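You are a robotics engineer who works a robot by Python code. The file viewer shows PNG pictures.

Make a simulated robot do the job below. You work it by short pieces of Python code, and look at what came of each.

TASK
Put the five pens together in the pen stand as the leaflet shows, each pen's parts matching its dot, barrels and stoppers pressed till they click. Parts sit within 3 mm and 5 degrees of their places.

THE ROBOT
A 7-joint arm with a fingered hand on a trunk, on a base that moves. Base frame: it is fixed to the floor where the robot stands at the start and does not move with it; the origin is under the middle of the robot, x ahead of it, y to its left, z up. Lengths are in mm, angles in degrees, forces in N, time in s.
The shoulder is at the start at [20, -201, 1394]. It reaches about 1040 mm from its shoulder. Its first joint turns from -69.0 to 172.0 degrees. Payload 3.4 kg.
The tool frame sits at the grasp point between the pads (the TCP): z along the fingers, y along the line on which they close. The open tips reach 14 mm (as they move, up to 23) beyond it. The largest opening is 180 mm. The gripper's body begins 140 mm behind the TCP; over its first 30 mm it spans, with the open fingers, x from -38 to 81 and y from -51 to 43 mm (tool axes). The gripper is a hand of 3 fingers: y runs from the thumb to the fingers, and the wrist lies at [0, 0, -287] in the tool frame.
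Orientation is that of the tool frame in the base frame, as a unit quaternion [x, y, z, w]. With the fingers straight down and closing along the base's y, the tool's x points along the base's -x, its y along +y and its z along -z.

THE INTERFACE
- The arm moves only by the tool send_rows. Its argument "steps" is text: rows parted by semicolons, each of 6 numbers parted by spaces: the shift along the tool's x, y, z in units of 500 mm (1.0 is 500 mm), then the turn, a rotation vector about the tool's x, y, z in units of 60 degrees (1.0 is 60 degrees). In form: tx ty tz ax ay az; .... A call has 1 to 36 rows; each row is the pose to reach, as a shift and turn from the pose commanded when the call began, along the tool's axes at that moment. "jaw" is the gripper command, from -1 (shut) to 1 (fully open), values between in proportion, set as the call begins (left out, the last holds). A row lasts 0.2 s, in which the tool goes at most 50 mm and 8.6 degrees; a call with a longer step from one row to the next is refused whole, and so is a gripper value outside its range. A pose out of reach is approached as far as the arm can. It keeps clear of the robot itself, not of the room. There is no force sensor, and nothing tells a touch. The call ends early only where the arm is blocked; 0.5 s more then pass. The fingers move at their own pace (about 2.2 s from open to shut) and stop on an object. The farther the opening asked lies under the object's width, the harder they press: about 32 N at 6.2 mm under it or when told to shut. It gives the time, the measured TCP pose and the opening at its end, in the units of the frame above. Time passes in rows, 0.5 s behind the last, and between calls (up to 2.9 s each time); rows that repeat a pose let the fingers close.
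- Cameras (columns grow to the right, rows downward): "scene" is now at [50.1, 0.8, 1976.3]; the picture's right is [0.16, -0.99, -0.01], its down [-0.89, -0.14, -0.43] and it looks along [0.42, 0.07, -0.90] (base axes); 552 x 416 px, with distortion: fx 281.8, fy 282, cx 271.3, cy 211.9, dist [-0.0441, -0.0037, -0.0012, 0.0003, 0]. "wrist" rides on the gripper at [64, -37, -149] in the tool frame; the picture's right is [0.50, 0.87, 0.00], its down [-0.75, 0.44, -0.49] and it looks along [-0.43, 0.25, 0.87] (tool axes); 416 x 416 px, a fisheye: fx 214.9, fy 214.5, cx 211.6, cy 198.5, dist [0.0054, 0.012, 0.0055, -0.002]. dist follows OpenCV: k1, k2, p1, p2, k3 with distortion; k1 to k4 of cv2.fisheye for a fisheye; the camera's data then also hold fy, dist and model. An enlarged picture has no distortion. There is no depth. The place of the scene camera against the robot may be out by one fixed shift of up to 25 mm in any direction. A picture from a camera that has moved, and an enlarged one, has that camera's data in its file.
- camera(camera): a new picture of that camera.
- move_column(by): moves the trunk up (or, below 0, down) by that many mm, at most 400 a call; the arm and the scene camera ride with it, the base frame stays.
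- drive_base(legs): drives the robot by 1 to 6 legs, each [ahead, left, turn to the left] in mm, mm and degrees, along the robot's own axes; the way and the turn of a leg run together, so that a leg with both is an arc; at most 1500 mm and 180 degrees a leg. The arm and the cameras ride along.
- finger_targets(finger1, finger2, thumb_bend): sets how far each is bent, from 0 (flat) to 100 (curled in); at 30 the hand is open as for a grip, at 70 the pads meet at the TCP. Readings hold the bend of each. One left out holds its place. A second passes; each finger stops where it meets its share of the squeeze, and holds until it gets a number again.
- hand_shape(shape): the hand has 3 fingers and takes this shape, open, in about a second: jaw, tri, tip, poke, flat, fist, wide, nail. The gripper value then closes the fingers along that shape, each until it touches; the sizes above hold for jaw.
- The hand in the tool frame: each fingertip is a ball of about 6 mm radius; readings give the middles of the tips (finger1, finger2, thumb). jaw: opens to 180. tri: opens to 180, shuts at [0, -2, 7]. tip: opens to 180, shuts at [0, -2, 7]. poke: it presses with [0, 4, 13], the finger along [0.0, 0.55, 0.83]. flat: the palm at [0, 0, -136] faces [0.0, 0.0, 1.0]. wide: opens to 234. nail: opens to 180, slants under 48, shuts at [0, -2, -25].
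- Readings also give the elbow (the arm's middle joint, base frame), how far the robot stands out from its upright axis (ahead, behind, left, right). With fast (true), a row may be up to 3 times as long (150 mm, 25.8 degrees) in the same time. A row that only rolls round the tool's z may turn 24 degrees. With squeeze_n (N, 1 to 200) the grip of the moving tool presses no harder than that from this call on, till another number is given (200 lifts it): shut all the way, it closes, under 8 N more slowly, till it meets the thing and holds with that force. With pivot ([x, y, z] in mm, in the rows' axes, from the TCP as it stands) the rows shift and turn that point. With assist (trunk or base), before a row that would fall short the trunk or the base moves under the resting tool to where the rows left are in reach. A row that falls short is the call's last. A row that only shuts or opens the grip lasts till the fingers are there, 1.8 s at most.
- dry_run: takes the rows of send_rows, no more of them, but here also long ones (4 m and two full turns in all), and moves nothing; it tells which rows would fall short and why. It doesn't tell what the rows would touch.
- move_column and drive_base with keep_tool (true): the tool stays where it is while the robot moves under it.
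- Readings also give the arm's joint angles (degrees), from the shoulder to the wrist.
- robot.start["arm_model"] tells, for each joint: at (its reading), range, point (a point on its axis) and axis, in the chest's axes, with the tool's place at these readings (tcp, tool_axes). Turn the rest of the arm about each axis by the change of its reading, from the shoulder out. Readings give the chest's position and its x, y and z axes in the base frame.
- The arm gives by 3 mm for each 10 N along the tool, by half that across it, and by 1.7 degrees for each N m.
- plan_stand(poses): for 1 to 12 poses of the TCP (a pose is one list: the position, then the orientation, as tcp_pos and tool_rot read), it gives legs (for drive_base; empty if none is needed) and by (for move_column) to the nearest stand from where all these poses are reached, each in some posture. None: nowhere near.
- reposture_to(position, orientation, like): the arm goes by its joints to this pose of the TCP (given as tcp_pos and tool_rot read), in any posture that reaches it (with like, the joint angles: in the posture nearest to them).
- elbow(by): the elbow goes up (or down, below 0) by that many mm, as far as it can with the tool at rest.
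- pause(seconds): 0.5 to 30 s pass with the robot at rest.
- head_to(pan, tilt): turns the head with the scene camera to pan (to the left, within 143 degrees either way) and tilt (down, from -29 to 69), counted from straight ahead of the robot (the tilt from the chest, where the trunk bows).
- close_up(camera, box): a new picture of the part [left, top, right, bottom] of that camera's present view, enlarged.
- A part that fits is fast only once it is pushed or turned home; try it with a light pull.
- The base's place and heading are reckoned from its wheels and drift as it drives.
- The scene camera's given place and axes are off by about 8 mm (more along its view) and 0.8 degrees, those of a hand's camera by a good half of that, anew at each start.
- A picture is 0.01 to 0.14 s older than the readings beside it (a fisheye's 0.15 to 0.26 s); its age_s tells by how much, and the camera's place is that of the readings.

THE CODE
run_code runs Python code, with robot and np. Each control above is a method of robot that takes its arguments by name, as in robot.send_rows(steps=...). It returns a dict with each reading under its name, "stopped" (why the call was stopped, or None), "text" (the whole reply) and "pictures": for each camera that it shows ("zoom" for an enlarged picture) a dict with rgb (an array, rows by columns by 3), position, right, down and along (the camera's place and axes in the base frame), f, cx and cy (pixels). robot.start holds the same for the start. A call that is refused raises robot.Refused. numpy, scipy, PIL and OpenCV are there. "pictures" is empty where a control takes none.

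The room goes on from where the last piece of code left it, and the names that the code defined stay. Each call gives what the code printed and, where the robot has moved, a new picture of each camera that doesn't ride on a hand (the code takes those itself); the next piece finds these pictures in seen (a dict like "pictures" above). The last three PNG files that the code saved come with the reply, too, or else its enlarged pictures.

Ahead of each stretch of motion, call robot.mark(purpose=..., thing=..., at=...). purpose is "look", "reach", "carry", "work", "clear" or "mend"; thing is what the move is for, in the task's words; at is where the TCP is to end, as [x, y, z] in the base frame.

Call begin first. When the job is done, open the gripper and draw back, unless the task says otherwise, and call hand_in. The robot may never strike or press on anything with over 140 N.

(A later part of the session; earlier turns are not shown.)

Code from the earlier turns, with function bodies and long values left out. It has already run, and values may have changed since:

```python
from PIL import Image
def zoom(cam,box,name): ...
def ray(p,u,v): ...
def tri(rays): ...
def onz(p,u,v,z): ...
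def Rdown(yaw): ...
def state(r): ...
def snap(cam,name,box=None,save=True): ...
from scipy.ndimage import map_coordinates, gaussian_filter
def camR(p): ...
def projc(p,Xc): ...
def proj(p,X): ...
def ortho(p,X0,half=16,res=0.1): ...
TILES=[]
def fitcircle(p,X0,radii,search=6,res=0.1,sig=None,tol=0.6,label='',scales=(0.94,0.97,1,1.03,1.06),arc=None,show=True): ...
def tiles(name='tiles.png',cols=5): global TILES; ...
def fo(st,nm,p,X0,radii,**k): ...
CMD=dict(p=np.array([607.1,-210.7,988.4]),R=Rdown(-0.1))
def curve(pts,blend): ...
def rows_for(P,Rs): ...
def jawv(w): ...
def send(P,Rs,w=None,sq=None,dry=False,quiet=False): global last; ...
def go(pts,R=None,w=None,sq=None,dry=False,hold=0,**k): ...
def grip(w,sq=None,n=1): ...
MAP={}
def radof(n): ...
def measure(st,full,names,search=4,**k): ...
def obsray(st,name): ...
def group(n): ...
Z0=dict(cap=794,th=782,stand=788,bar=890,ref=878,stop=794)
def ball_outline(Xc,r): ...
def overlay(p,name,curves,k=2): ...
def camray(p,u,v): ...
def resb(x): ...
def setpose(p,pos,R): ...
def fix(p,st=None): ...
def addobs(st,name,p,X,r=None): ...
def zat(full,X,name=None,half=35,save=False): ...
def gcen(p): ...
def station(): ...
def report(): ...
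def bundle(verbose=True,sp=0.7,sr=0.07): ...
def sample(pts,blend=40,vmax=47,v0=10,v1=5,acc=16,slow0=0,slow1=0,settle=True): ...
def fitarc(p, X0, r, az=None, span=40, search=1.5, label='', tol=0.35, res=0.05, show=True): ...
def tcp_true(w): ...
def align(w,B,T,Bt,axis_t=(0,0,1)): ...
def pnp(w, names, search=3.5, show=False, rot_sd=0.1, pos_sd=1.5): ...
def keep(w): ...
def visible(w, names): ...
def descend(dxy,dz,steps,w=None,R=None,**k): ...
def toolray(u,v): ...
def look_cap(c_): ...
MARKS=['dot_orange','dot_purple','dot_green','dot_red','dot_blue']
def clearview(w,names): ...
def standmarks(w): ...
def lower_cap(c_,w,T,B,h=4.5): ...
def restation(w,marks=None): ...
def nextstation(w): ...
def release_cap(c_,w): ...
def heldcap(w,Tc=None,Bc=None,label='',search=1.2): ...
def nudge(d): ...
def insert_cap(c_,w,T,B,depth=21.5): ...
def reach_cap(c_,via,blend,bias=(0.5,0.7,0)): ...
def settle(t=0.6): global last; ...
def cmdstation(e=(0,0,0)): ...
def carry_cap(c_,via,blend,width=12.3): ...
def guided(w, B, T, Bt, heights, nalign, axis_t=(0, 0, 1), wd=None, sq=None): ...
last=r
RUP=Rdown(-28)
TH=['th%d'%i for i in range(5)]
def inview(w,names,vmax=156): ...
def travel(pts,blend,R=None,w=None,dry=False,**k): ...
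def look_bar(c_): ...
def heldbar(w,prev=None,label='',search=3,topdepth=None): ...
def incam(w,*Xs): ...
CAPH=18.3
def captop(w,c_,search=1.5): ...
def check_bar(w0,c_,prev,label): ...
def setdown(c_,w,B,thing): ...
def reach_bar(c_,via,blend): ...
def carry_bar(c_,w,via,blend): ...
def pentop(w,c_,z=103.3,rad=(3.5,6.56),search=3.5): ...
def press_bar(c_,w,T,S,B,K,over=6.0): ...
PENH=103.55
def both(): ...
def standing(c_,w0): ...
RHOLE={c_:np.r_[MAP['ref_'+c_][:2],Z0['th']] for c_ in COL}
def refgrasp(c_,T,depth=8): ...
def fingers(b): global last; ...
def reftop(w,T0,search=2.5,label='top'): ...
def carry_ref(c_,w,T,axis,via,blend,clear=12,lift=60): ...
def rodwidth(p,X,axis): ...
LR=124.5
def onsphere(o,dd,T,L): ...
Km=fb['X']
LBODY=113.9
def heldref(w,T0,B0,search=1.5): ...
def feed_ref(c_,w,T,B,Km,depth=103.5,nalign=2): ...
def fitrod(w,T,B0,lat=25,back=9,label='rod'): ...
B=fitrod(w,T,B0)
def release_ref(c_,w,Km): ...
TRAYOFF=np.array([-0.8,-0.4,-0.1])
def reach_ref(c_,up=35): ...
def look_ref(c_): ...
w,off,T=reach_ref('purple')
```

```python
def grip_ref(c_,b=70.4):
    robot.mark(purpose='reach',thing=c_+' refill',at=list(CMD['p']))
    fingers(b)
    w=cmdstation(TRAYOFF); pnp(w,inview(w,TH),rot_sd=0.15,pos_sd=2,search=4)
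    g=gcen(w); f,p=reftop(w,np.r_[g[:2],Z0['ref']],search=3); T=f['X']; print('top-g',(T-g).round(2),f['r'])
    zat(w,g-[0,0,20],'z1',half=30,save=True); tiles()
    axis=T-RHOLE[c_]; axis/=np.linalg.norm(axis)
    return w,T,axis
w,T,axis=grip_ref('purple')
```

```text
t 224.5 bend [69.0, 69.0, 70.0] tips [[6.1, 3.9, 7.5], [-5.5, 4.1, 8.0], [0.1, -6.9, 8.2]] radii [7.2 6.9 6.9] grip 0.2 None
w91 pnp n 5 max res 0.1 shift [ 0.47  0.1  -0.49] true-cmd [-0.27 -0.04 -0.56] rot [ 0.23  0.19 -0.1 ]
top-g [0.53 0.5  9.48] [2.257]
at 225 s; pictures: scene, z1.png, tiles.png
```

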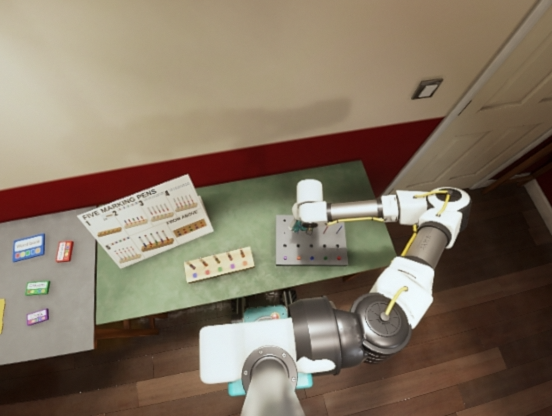

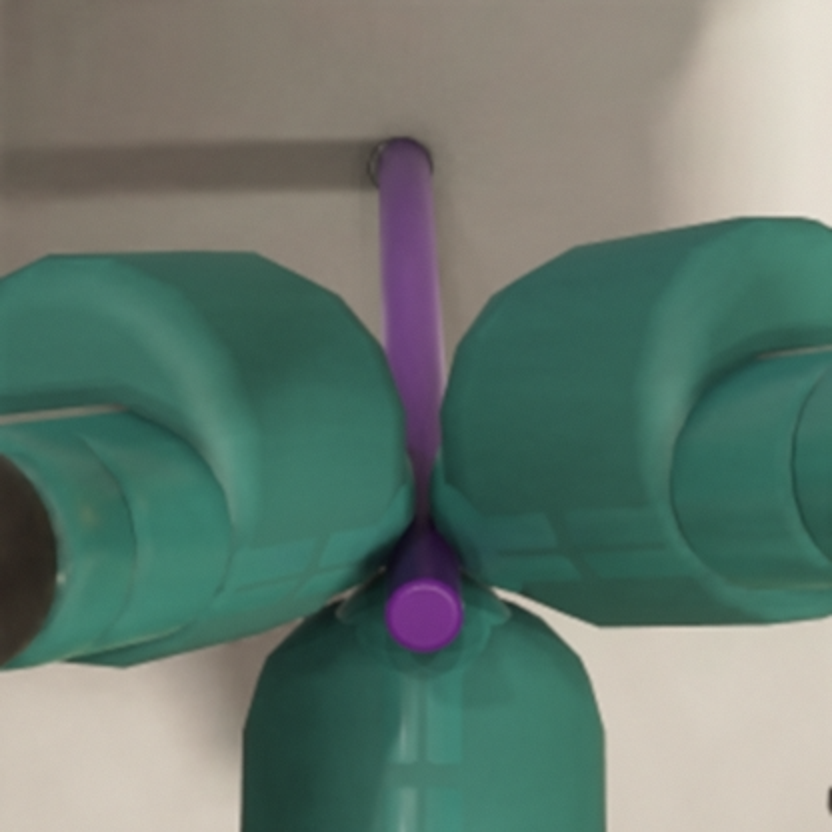

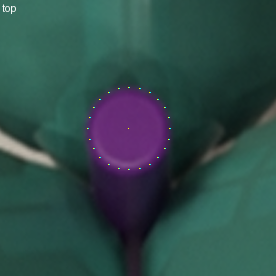

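```python
SOFF=np.array([-0.7,0.5,0.6])
def carry_ref(c_,w,T,axis,via,blend,clear=11,lift=90):
    Bp=T-np.array([0,0,LR]); K=MAP['hole_'+c_]+[0,0,CAPH+PENH]
    pn=tcp_true(w)-Bp+K+[0,0,clear]-SOFF
    prev=incam(w,T,Bp)
    robot.mark(purpose='carry',thing=c_+' refill',at=list(pn-[0,0,clear+103]))
    travel([CMD['p']+axis*lift]+via+[pn+[0,0,24],pn],blend,slow0=24,v0=7); settle(0.6); print(last['fingertips'])
    w=cmdstation(SOFF); pnp(w,inview(w,MARKS),rot_sd=0.15,pos_sd=2,search=4)
    T0,B0=[w['position']+camR(w)@x for x in prev]
    f,p=reftop(w,T0,search=3); T=f['X']; print('top moved',(T-T0).round(2),f['r'])
    B=fitrod(w,T,B0)
    fb=pentop(w,c_,z=PENH); Km=fb['X']; print('mouth',(Km-K).round(2),fb['r'],fb['n'],'tip-mouth',(B-Km).round(2)); tiles()
    return w,T,B,Km
w,T,B,Km=carry_ref('purple',w,T,axis,[(565,170,1064)],[35,80,20])
```

```text
t 228.6 rows 19 cmd [ 491.67  349.1  1049.31] meas-cmd [0.33 1.7  0.79] rot [ 0.17  0.19 -0.13] grip 0.2  
[[6.1, 3.9, 7.5], [-6.5, 2.9, 7.1], [0.1, -6.9, 8.2]]
w92 pnp n 5 max res 0.1 shift [ 0.45 -0.39 -0.13] true-cmd [-0.25  0.39  0.47] rot [ 0.2   0.18 -0.06]
top moved [-0.62  0.22  0.  ] [2.259]
ends differ 0.8 tip-pred [ 6.95 -3.63  0.29] top-tip [ -7.6   3.9 124.2]
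mouth [ 0.5   0.47 -0.  ] [3.471 6.506] 214 tip-mouth [ 6.94 -4.27 11.17]
at 229 s; pictures: scene, z1.png, tiles.png
```

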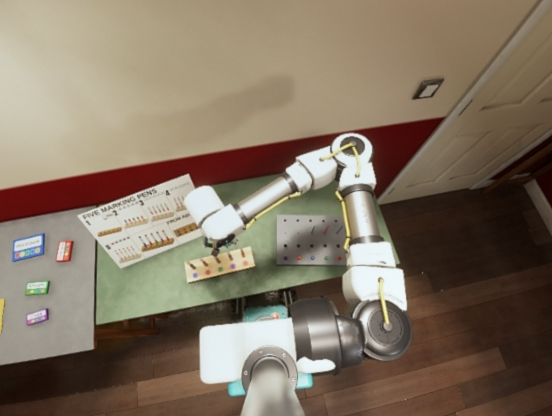

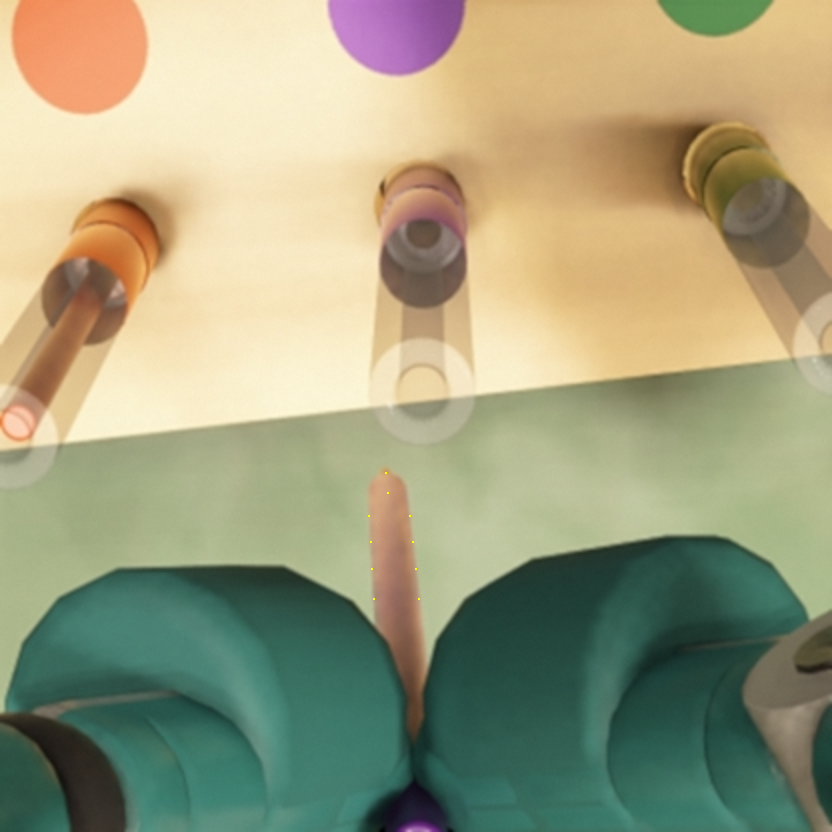

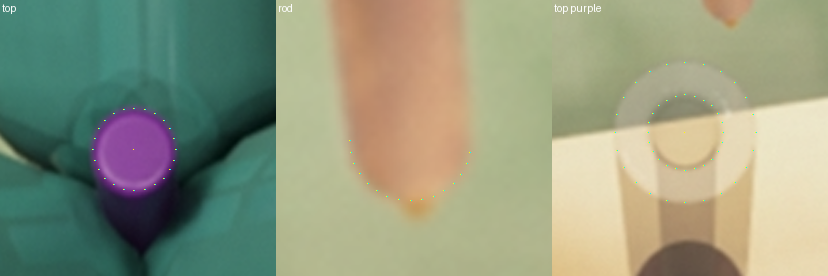

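```python
def lineup_ref(c_,w,T,B,Km):
    prev=incam(w,T,B); h0=(B-Km)[2]; n=3 if np.linalg.norm((T-B)[:2])<10 else 5
    guided(w,B,T,Km,list(np.linspace(h0,6.5,n+1)[1:])+[6.4],n); settle(0.5)
    w=cmdstation(SOFF); pnp(w,inview(w,MARKS),rot_sd=0.15,pos_sd=2,search=4)
    T0,B0=[w['position']+camR(w)@x for x in prev]
    f,p=reftop(w,T0,search=2); T=f['X']; B=fitrod(w,T,B0,lat=3)
    print('tip-mouth',(B-Km).round(2)); Image.open('z1.png').save('z3.png'); tiles('t3.png')
    return w,T,B,np.linalg.norm((B-B0)[:2])
def place_ref(c_,w,T,B,Km):
    if np.linalg.norm((T-B)[:2])>3.5 or np.linalg.norm((B-Km)[:2])>3.5:
        w,T,B,dev=lineup_ref(c_,w,T,B,Km)
        if dev>1.2 or np.linalg.norm((B-Km)[:2])>2.5: print('CHECK'); return w,T,B,False
        w,slip=feed_ref(c_,w,T,B,Km)
    else: w,slip=feed_ref(c_,w,T,B,Km,nalign=4)
    if np.linalg.norm(slip)>0.9: print('SLIP'); return w,T,B,False
    return release_ref(c_,w,Km),T,B,True
w,T,B,ok=place_ref('purple',w,T,B,Km)
```

```text
t 230.4 rows 4 cmd [ 492.21  349.53 1044.81] meas-cmd [1.69 1.37 1.99] rot [ 0.28  0.11 -0.16] grip 0.2  
w93 pnp n 5 max res 0.1 shift [-0.15  0.41  0.16] true-cmd [-0.88  1.02  0.75] rot [ 0.2   0.11 -0.06]
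ends differ 0.2 tip-pred [0.26 0.03 0.  ] top-tip [ -0.5   0.  124.5]
tip-mouth [-0.23  0.65  6.68]
t 234.0 rows 14 cmd [492.9  348.87 934.63] meas-cmd [ 0.    0.43 -0.13] rot [ 0.22  0.15 -0.16] grip 0.2  
w94 pnp n 5 max res 0.06 shift [-0.04 -0.59  1.39] true-cmd [-0.72 -0.14  1.39] rot [ 0.13  0.14 -0.06]
top-mouth [ 0.23 -1.18 21.64] slip [ 0.07 -0.02  0.  ] [2.24]
t 235.1 bend [66.0, 66.0, 66.0] tips [[13.2, 7.0, 6.7], [-12.8, 6.9, 7.1], [0.7, -15.5, 6.4]] radii [14.9 14.5 15.5] grip 10.6 None
w95 pnp n 5 max res 0.05 shift [-0.12 -0.48 -0.12] true-cmd [-0.82  0.04 -0.12] rot [ 0.17  0.15 -0.04]
mouth [  0.39   0.6  121.85] [3.489 6.491]
refill top under the mouth [ 0.06 -0.49 -7.9 ] [2.292]
at 235 s; pictures: scene, z1.png, z2.png, tiles.png
```

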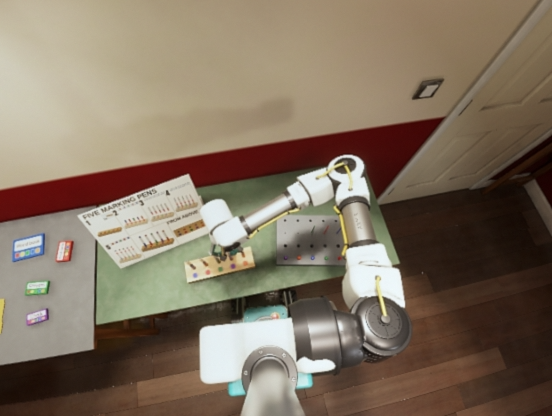

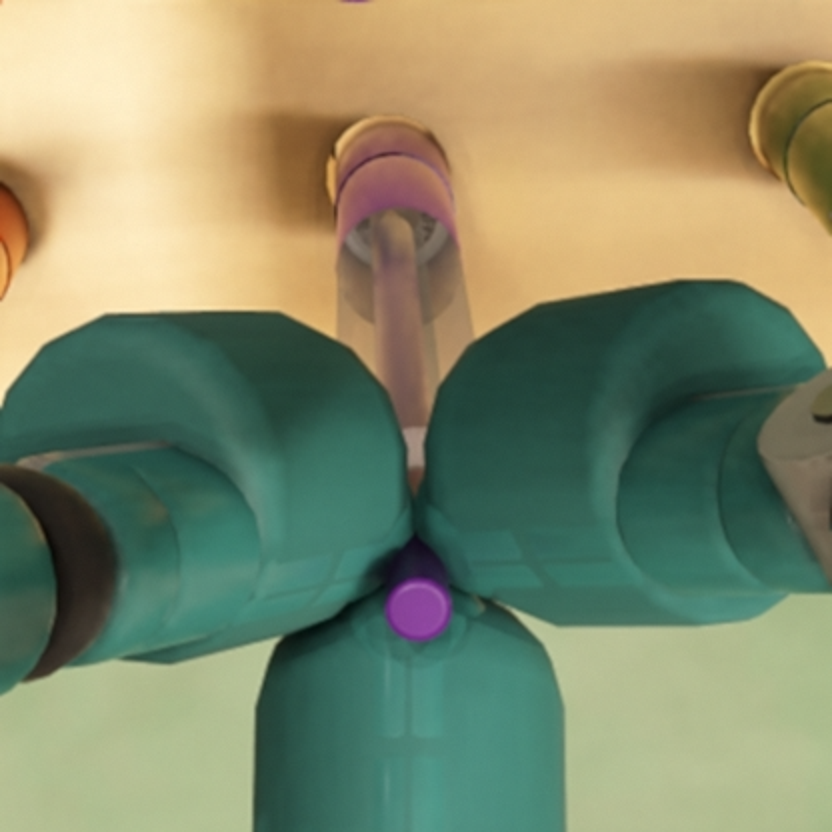

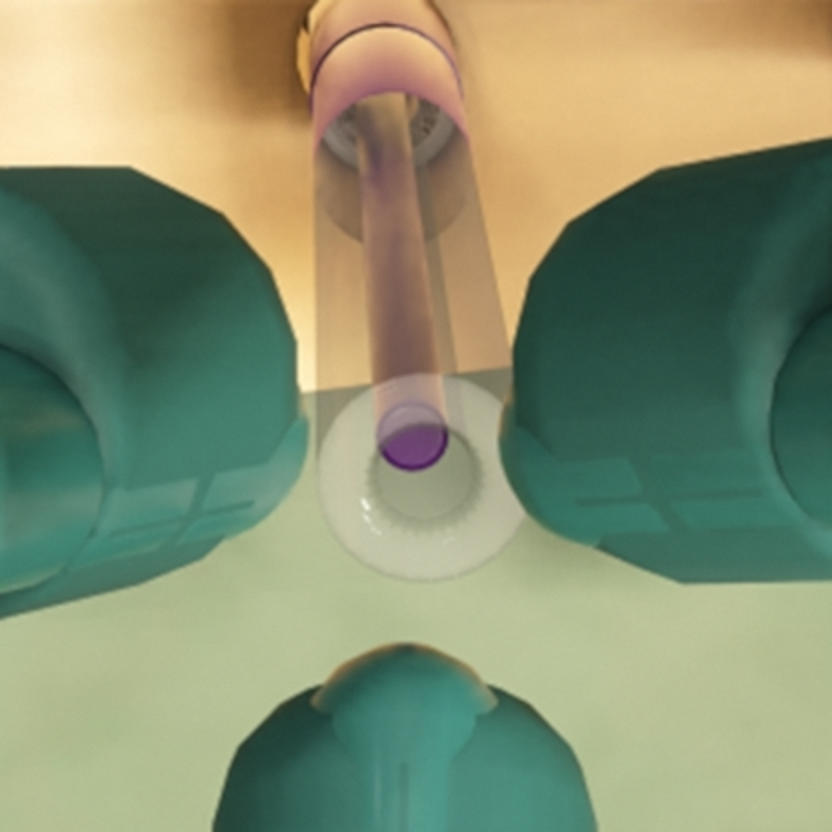

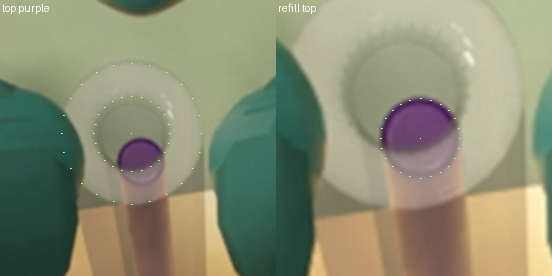

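```python
TRAYOFF=np.array([-0.5,-0.1,-0.4])
def fetch_ref(c_,via):
    w,off,T=reach_ref(c_)
    if np.linalg.norm(off[:2])>0.8:
        nudge([off[0],off[1],0])
    w,T,axis=grip_ref(c_); t=np.array(last['fingertips']); rad=np.hypot(t[:,0],t[:,1])
    Image.open('z1.png').save('z3.png')
    if not(5.5<rad.mean()<8.0 and np.linalg.norm((T-gcen(w))[:2])<1.8): print('GRIP?'); return w,T,None,None
    return carry_ref(c_,w,T,axis,via,[35,80,20])
w,T,B,Km=fetch_ref('green',[(565,150,1064)])
```

```text
t 238.7 rows 16 cmd [570.37   3.97 889.05] meas-cmd [-1.07  0.53  0.15] rot [ 0.17  0.19 -0.13] grip 10.7  
w96 pnp n 5 max res 0.08 shift [-0.68  0.02 -0.08] true-cmd [-1.21 -0.07 -0.5 ] rot [ 0.27  0.17 -0.03]
grasp-g [0.88 0.04 0.1 ] top-map [0.16 0.11 0.  ] lean [-2.5  0.2 98.2] [2.173] 115 0.02569281797820402
t 239.6 rows 1 cmd [571.26   4.01 889.05] meas-cmd [-2.66  1.29  2.15] rot [ 0.25  0.06 -0.13] grip 10.7  
t 240.5 bend [69.0, 69.0, 69.0] tips [[7.0, 3.7, 8.0], [-6.2, 3.1, 8.1], [-0.2, -7.6, 7.2]] radii [7.9 6.9 7.6] grip 0.1 None
w97 pnp n 5 max res 0.04 shift [-0.53 -0.13  0.73] true-cmd [-1.04 -0.16  0.33] rot [ 0.27  0.14 -0.04]
top-g [-0.35  0.21  8.29] [2.209]
t 245.2 rows 21 cmd [ 484.75  400.76 1050.5 ] meas-cmd [ 0.95 -0.26  1.7 ] rot [ 0.25  0.06 -0.13] grip 0.1  
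[[6.3, 2.5, 7.9], [-6.6, 2.9, 7.4], [0.6, -6.9, 7.0]]
w98 pnp n 5 max res 0.06 shift [-0.23 -0.2  -0.43] true-cmd [-0.99  0.36  0.14] rot [0.24 0.09 0.04]
top moved [ 0.92 -0.1   0.  ] [2.163]
ends differ 0.2 tip-pred [ 2.93 -1.39  0.03] top-tip [ -2.1   1.4 124.5]
mouth [ 0.27  0.53 -0.  ] [3.481 6.51 ] 227 tip-mouth [ 2.47 -2.13 10.57]
at 246 s; pictures: scene, z3.png, z1.png, tiles.png
```

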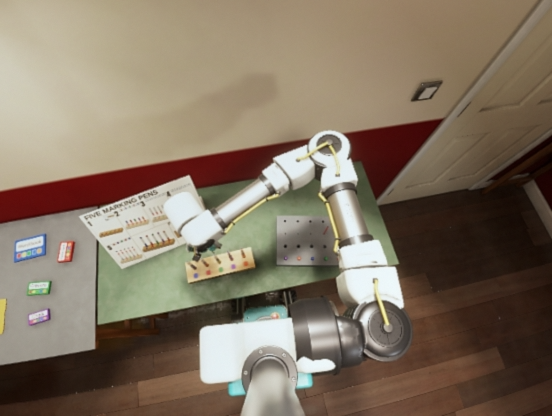

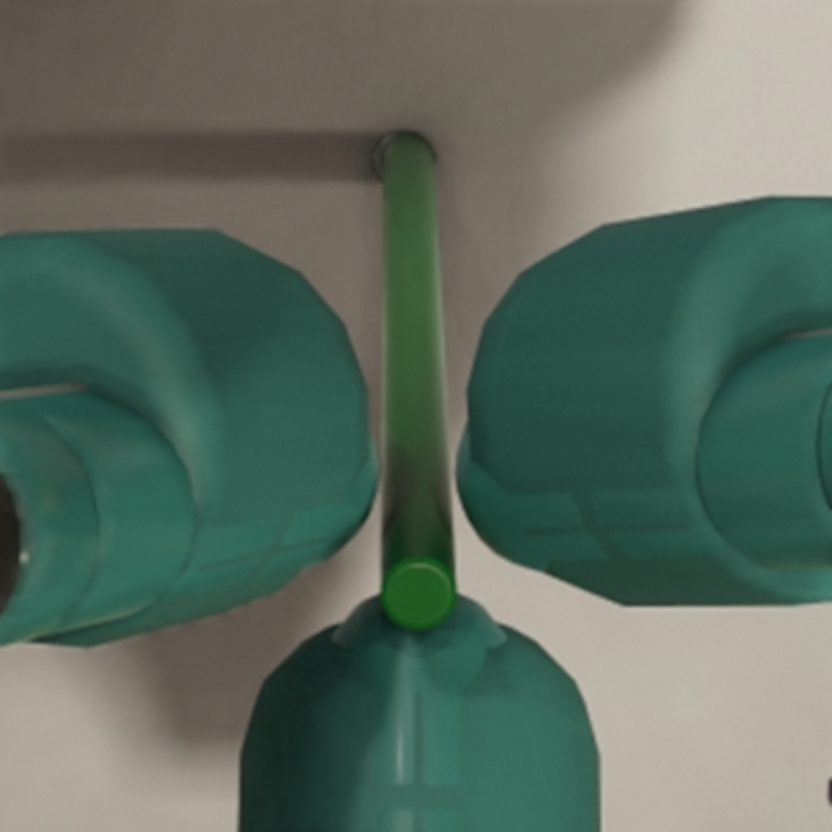

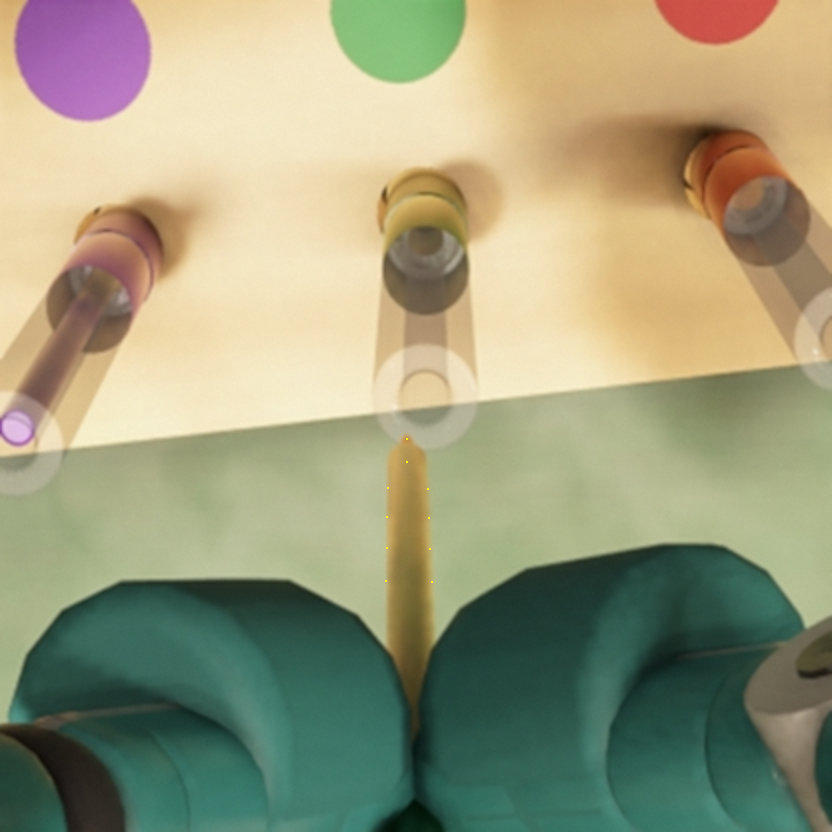

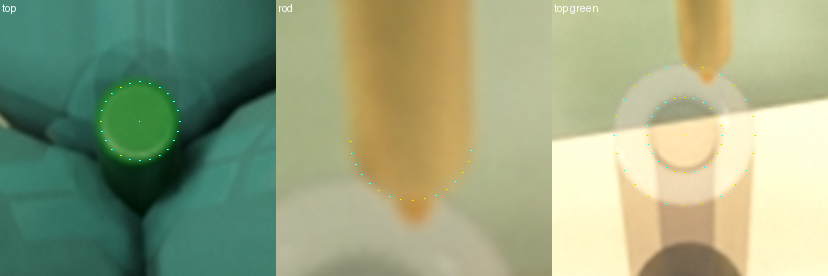

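```python
w,T,B,ok=place_ref('green',w,T,B,Km)
```

```text
t 249.4 rows 16 cmd [484.36 401.54 936.47] meas-cmd [1.64 0.86 1.33] rot [ 0.35  0.09 -0.02] grip 0.1  
w99 pnp n 5 max res 0.1 shift [-0.37 -0.07  0.93] true-cmd [-1.1   0.49  0.92] rot [ 0.25  0.13 -0.02]
top-mouth [-0.09  0.14 21.78] slip [0.02 0.01 0.  ] [2.169]
t 250.5 bend [66.0, 66.0, 66.0] tips [[12.9, 6.6, 6.8], [-13.3, 6.4, 6.8], [-0.1, -15.2, 7.0]] radii [14.5 14.8 15.2] grip 10.7 None
w100 pnp n 5 max res 0.1 shift [-0.41  0.16  0.4 ] true-cmd [-1.14  0.73  0.39] rot [ 0.27  0.12 -0.02]
mouth [  0.52   0.67 121.85] [3.47  6.522]
refill top under the mouth [ 0.01 -0.16 -9.27] [2.308]
at 251 s; pictures: scene, z1.png, z2.png, tiles.png
```

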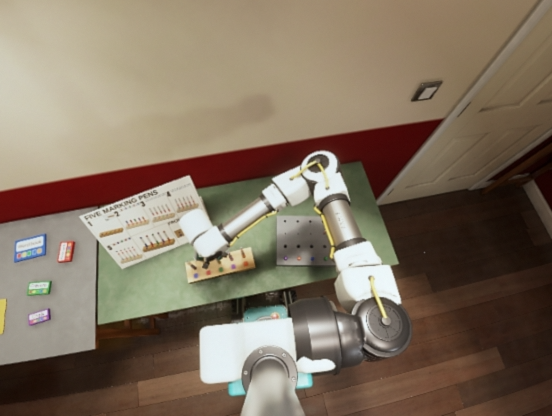

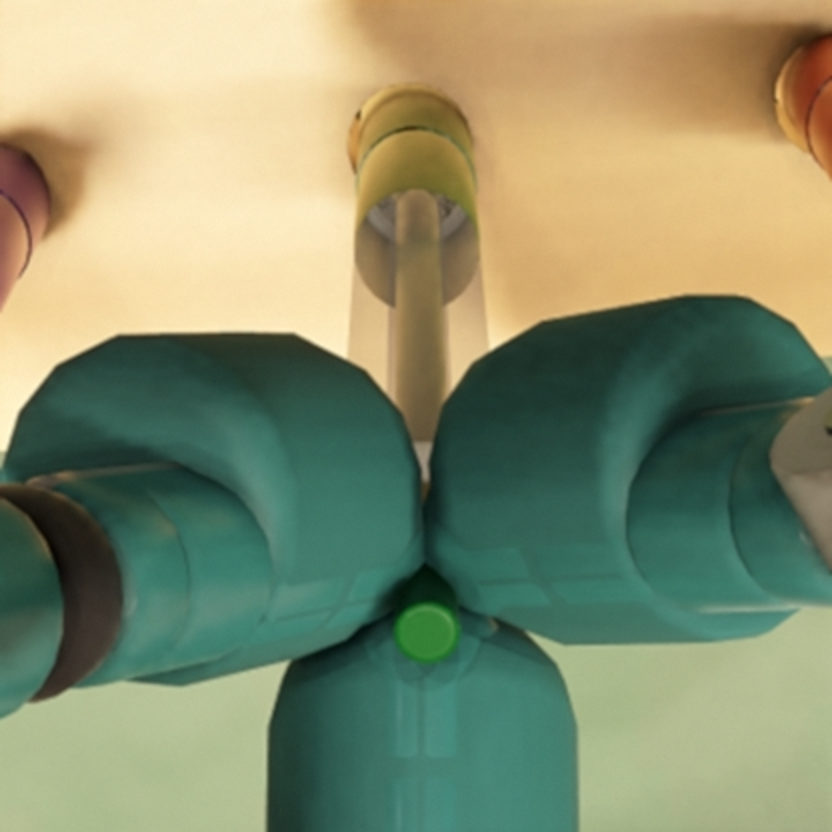

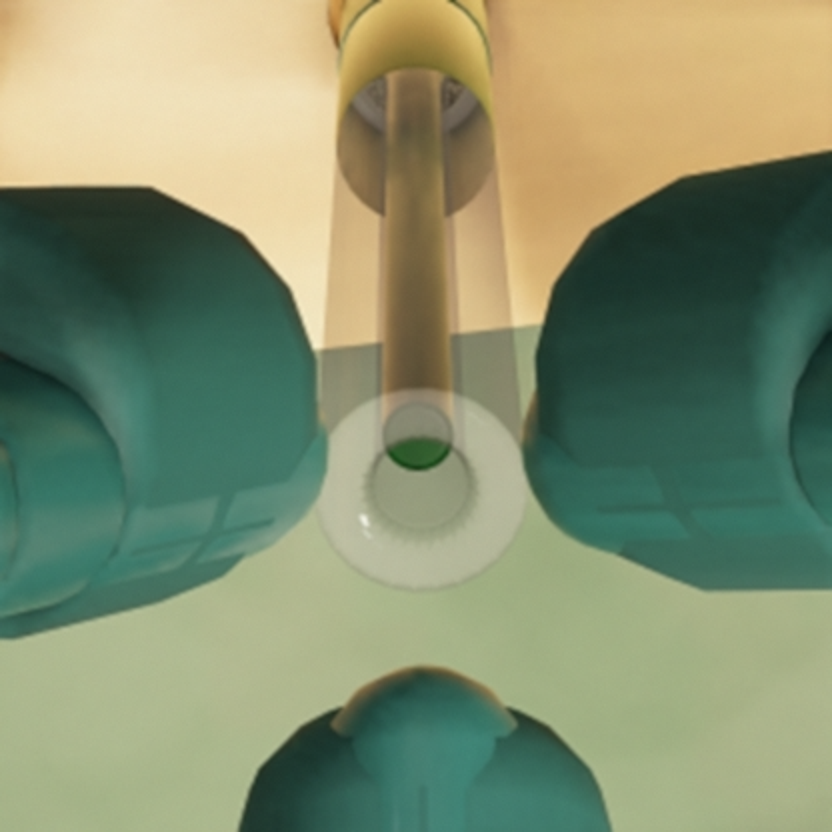

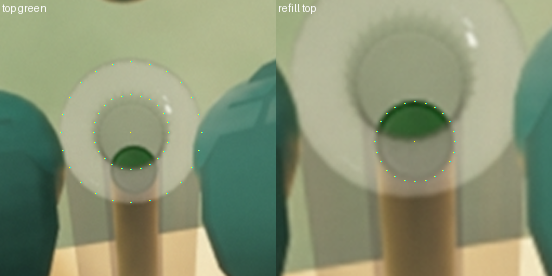

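```python
TRAYOFF=np.array([-1.2,-0.1,-0.4]); SOFF=np.array([-1.0,0.6,0.3])
w,T,B,Km=fetch_ref('red',[(568,130,1064)])
```

```text
t 254.5 rows 19 cmd [565.75 -51.69 889.05] meas-cmd [-0.25  0.89  1.45] rot [0.17 0.19 0.09] grip 10.6  
w101 pnp n 5 max res 0.07 shift [ 0.11 -0.92 -0.3 ] true-cmd [-1.05 -0.83 -0.68] rot [0.26 0.11 0.05]
grasp-g [-0.24  0.51  0.28] top-map [-0.12 -0.21  0.  ] lean [-2.4  0.2 98.2] [2.17] 117 0.025156234654437882
t 255.8 bend [69.0, 69.0, 70.0] tips [[7.9, 4.1, 8.6], [-7.2, 4.9, 8.3], [0.2, -7.3, 7.6]] radii [8.9 8.7 7.3] grip 0.0 None
w102 pnp n 5 max res 0.07 shift [ 0.02 -1.03 -0.28] true-cmd [-1.15 -0.92 -0.66] rot [0.27 0.11 0.04]
top-g [-0.31  0.56  9.28] [2.241]
GRIP?
at 256 s; pictures: scene, z1.png, tiles.png, z3.png
```

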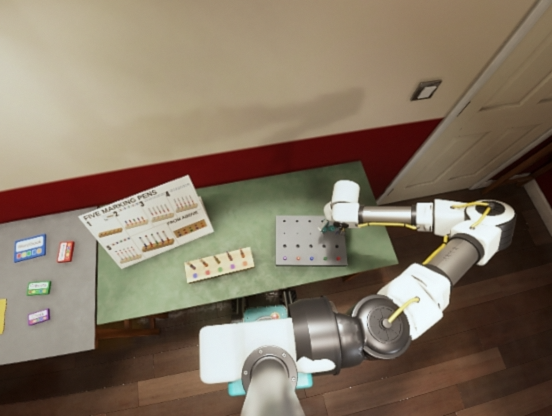

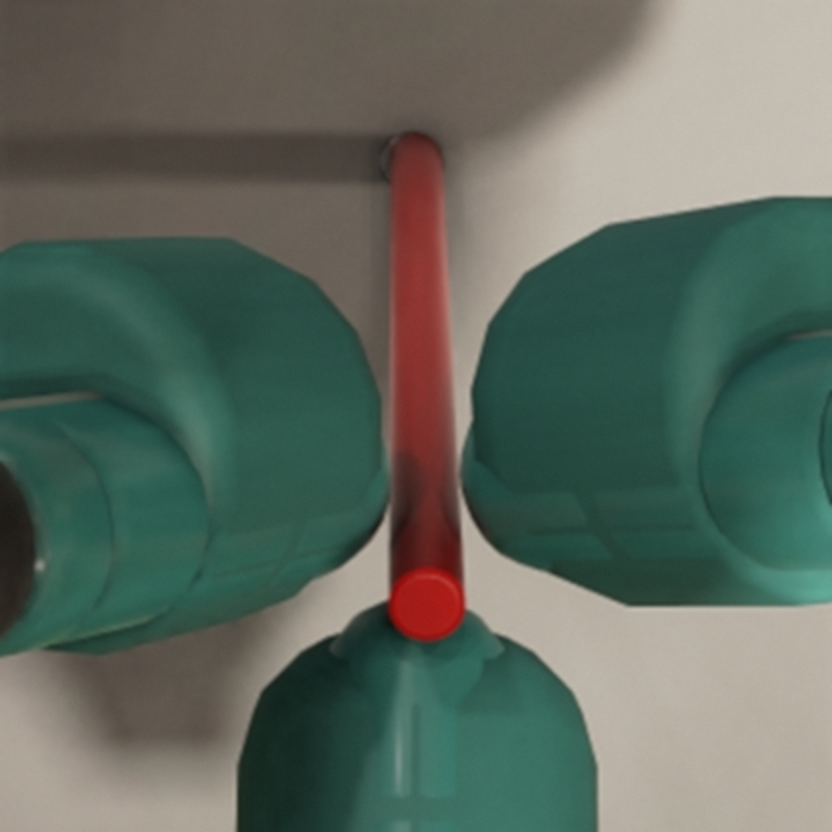

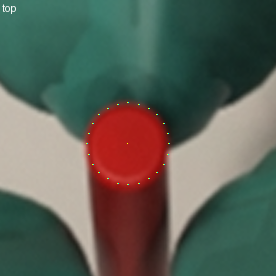

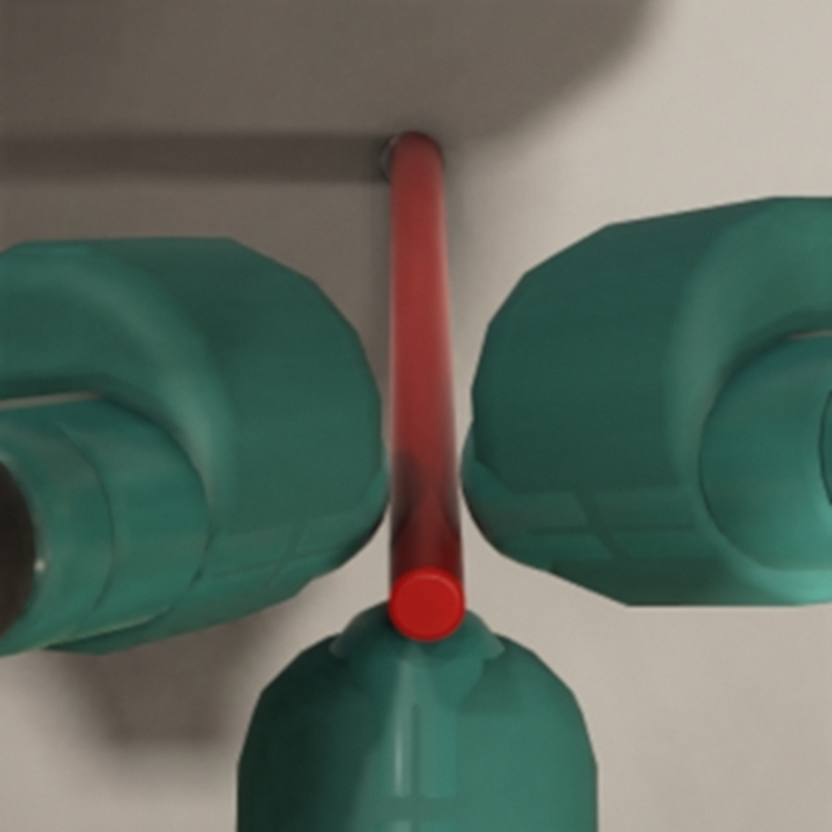

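```python
def gripped_ref(c_):
    t=np.array(last['fingertips']); rad=np.hypot(t[:,0],t[:,1]); print(rad.round(1))
    w=cmdstation(TRAYOFF); pnp(w,inview(w,TH),rot_sd=0.15,pos_sd=2,search=4)
    g=gcen(w); f,p=reftop(w,np.r_[g[:2],Z0['ref']],search=3); T=f['X']; print('top-g',(T-g).round(2),f['r'])
    zat(w,g-[0,0,20],'z3',half=30,save=True); TILES.clear()
    axis=T-RHOLE[c_]; axis/=np.linalg.norm(axis)
    return w,T,axis,(5.5<rad.mean()<8.0 and np.linalg.norm((T-g)[:2])<1.8)
settle(0.5)
w,T,axis,ok=gripped_ref('red')
if ok: w,T,B,Km=carry_ref('red',w,T,axis,[(568,130,1064)],[35,80,20])
```

```text
[7.4 8.7 7.5]
w103 pnp n 5 max res 0.07 shift [ 0.01 -1.04 -0.27] true-cmd [-1.15 -0.93 -0.65] rot [0.27 0.11 0.04]
top-g [0.46 0.76 9.27] [2.328]
t 261.2 rows 23 cmd [ 476.42  451.4  1049.82] meas-cmd [-0.22  0.8   2.48] rot [0.17 0.19 0.09] grip 0.0  
[[6.1, 4.2, 6.4], [-5.3, 3.6, 7.9], [-0.5, -6.7, 6.9]]
w104 pnp n 5 max res 0.06 shift [ 0.13 -0.1   0.74] true-cmd [-0.82  0.18  1.07] rot [0.09 0.2  0.06]
top moved [1.16 0.43 0.  ] [2.23]
ends differ 39.2 tip-pred [ 4.14 -1.44  0.05] top-tip [ -2.8   2.3 124.4]
mouth [-0.7   0.82 -0.  ] [3.495 6.533] 221 tip-mouth [ 4.82 -3.06 11.82]
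at 262 s; pictures: scene, z3.png, z1.png, tiles.png
```

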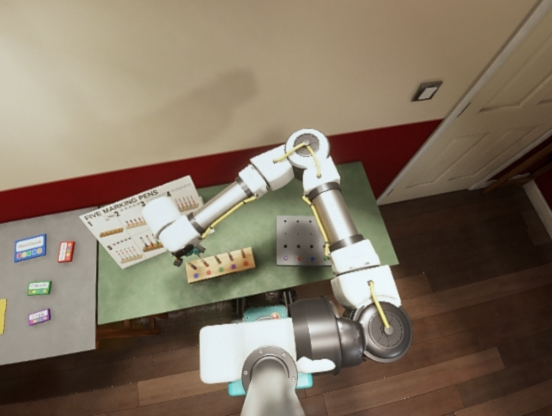

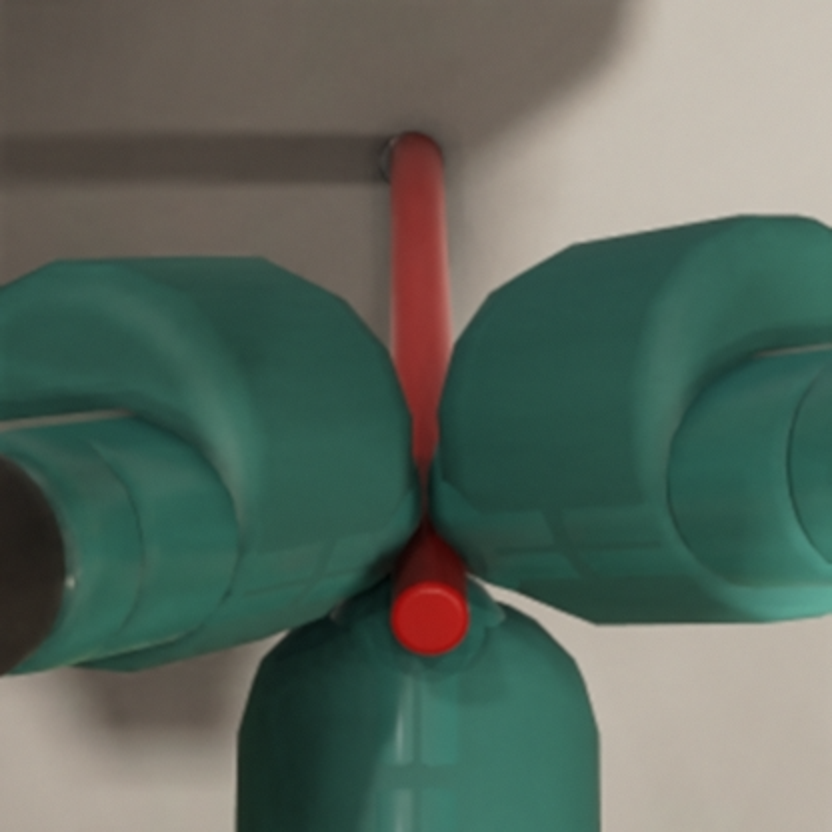

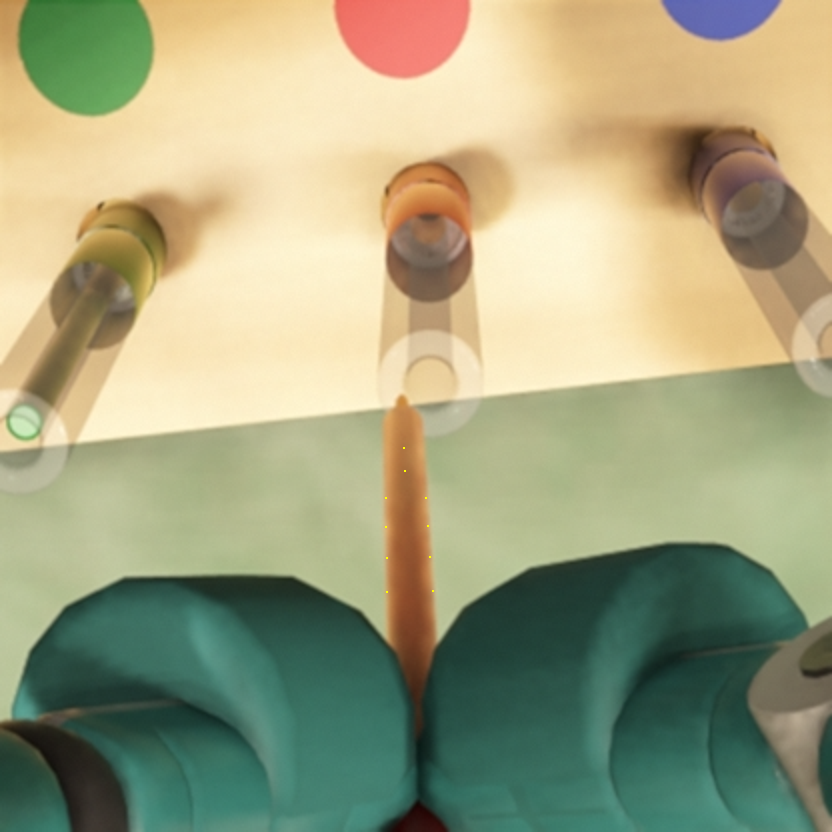

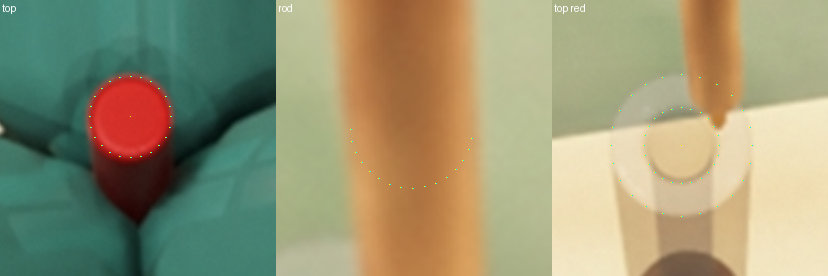

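```python
def fitrod(w,T,B0,lat=25,label='rod'):
    ax=(T-B0)/np.linalg.norm(T-B0); E0=T-ax*LBODY; p=zat(w,E0,half=35 if lat>6 else 24)
    img=np.stack([gaussian_filter(p['rgb'][...,c].astype(float),0.8) for c in range(3)],-1)
    def samp(X):
        uv=proj(p,X.reshape(-1,3)); return np.stack([map_coordinates(img[...,c],uv[:,::-1].T,order=1,mode='nearest') for c in range(3)],-1).reshape(X.shape[:-1]+(3,))
    v=E0-p['position']; side=np.cross(ax,v); side/=np.linalg.norm(side); fwd=np.cross(side,ax); fwd*=np.sign(fwd@(-v))
    ks=np.linspace(0.58,0.80,12)*LBODY
    def score(s_):
        a_=(E0+side*s_-T); a_/=np.linalg.norm(a_); C=T+np.outer(ks,a_)
        o=np.array([-2.5,-2.0,2.0,2.5]); c=samp(C[:,None,:]+o[None,:,None]*side)
        l=np.linalg.norm(c[:,0]-c[:,1],axis=1); r_=np.linalg.norm(c[:,3]-c[:,2],axis=1); return np.sqrt(np.minimum(l,r_)).mean()+0.3*np.sqrt(l+r_).mean()
    S=np.arange(-lat,lat,0.15); s_=S[np.argmax([score(x) for x in S])]
    a_=(E0+side*s_-T); a_/=np.linalg.norm(a_); k=np.arange(0.66*LBODY,1.6*LBODY,0.2)
    G=[np.linalg.norm(gaussian_filter(samp(T+np.outer(k,a_)+side*o),(5,0),order=(1,0)),axis=1) for o in (-1.1,1.1)]
    g=np.sqrt(G[0]*G[1]); i=np.argmax(g>0.4*g.max())
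    while i+1<len(g) and g[i+1]>g[i]: i+=1
    Xe=T+k[i]*a_; v=Xe-p['position']; v/=np.linalg.norm(v); Xe=onsphere(p['position'],v,T,LBODY)
    up=np.cross(side,v); up*=np.sign(up@fwd); E=Xe-up*1.9
    E=fitarc(p,E,2.25,span=88,search=0.3,label=label)
    v=E-p['position']; E=onsphere(p['position'],v/np.linalg.norm(v),T,LBODY)
    B=T+(E-T)/LBODY*LR
    overlay(p,'z1.png',[proj(p,np.array([B,E]+[T+(E-T)*u+side*o for u in (.6,.7,.8,.9) for o in(-2.25,2.25)]))])
    print('edge',(g[i]/g.max()).round(2),'tip-pred',(B-B0).round(2),'top-tip',(T-B).round(1)); return B
def blend_top(w,T,B):
    # the rod passes through the middle of the fingertips: use that for half of the top's depth
    g=gcen(w); ax=(T-B)/np.linalg.norm(T-B); X=T-ax*(T-g)[2]/ax[2]; v=T-w['position']; h=v[:2]/np.linalg.norm(v[:2])
    dz=0.5*((X-g)[:2]@h)*abs(v[2])/np.linalg.norm(v[:2]); print('top raised',round(float(dz),2))
    return T+v*dz/v[2]
B=fitrod(w,T,T-[0,0,LR]); T=blend_top(w,T,B); TILES.clear(); B=fitrod(w,T,B); print(B-Km); tiles()
```

```text
edge 1.0 tip-pred [-3.04 -2.64  0.06] top-tip [  3.    2.6 124.4]
top raised 1.51
edge 1.0 tip-pred [-0.41 -0.11  1.5 ] top-tip [  2.7   2.7 124.4]
[-1.401 -3.542 13.331]
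at 262 s; pictures: z1.png, tiles.png
```

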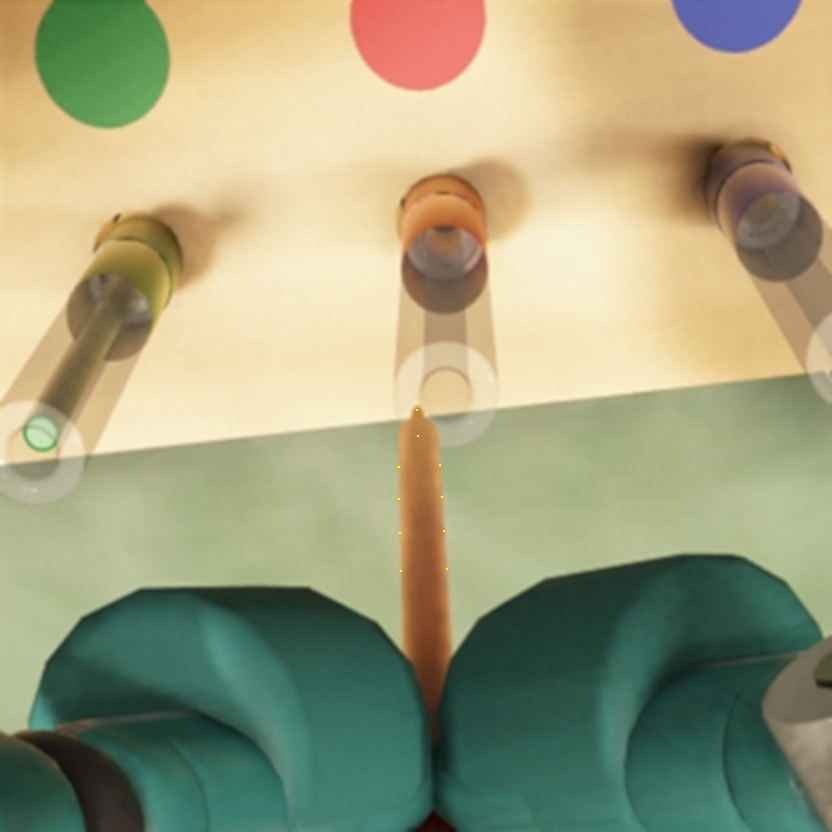

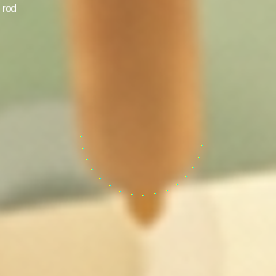

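```python
w,slip=feed_ref('red',w,T,B,Km,depth=103,nalign=4)
if np.linalg.norm(slip)<0.9: w=release_ref('red',w,Km)
```

```text
t 265.5 rows 16 cmd [475.17 452.3  933.5 ] meas-cmd [1.23 1.6  2.3 ] rot [ 0.03  0.23 -0.13] grip 0.0  
w105 pnp n 5 max res 0.04 shift [0.54 0.34 2.05] true-cmd [-0.1   1.01  2.08] rot [-0.06  0.29 -0.  ]
top-mouth [ 0.79  0.89 22.51] slip [0.06 0.05 0.  ] [2.244]
t 266.7 bend [66.0, 66.0, 66.0] tips [[12.7, 8.6, 7.9], [-13.1, 7.7, 6.5], [0.3, -15.0, 7.5]] radii [15.3 15.2 15. ] grip 11.7 None
w106 pnp n 5 max res 0.05 shift [0.5  0.55 1.22] true-cmd [-0.14  1.24  1.25] rot [-0.05  0.29  0.01]
mouth [ -0.64   0.75 121.85] [3.466 6.518]
refill top under the mouth [ 0.01 -0.13 -8.85] [2.297]
at 267 s; pictures: scene, z1.png, z2.png, tiles.png
```

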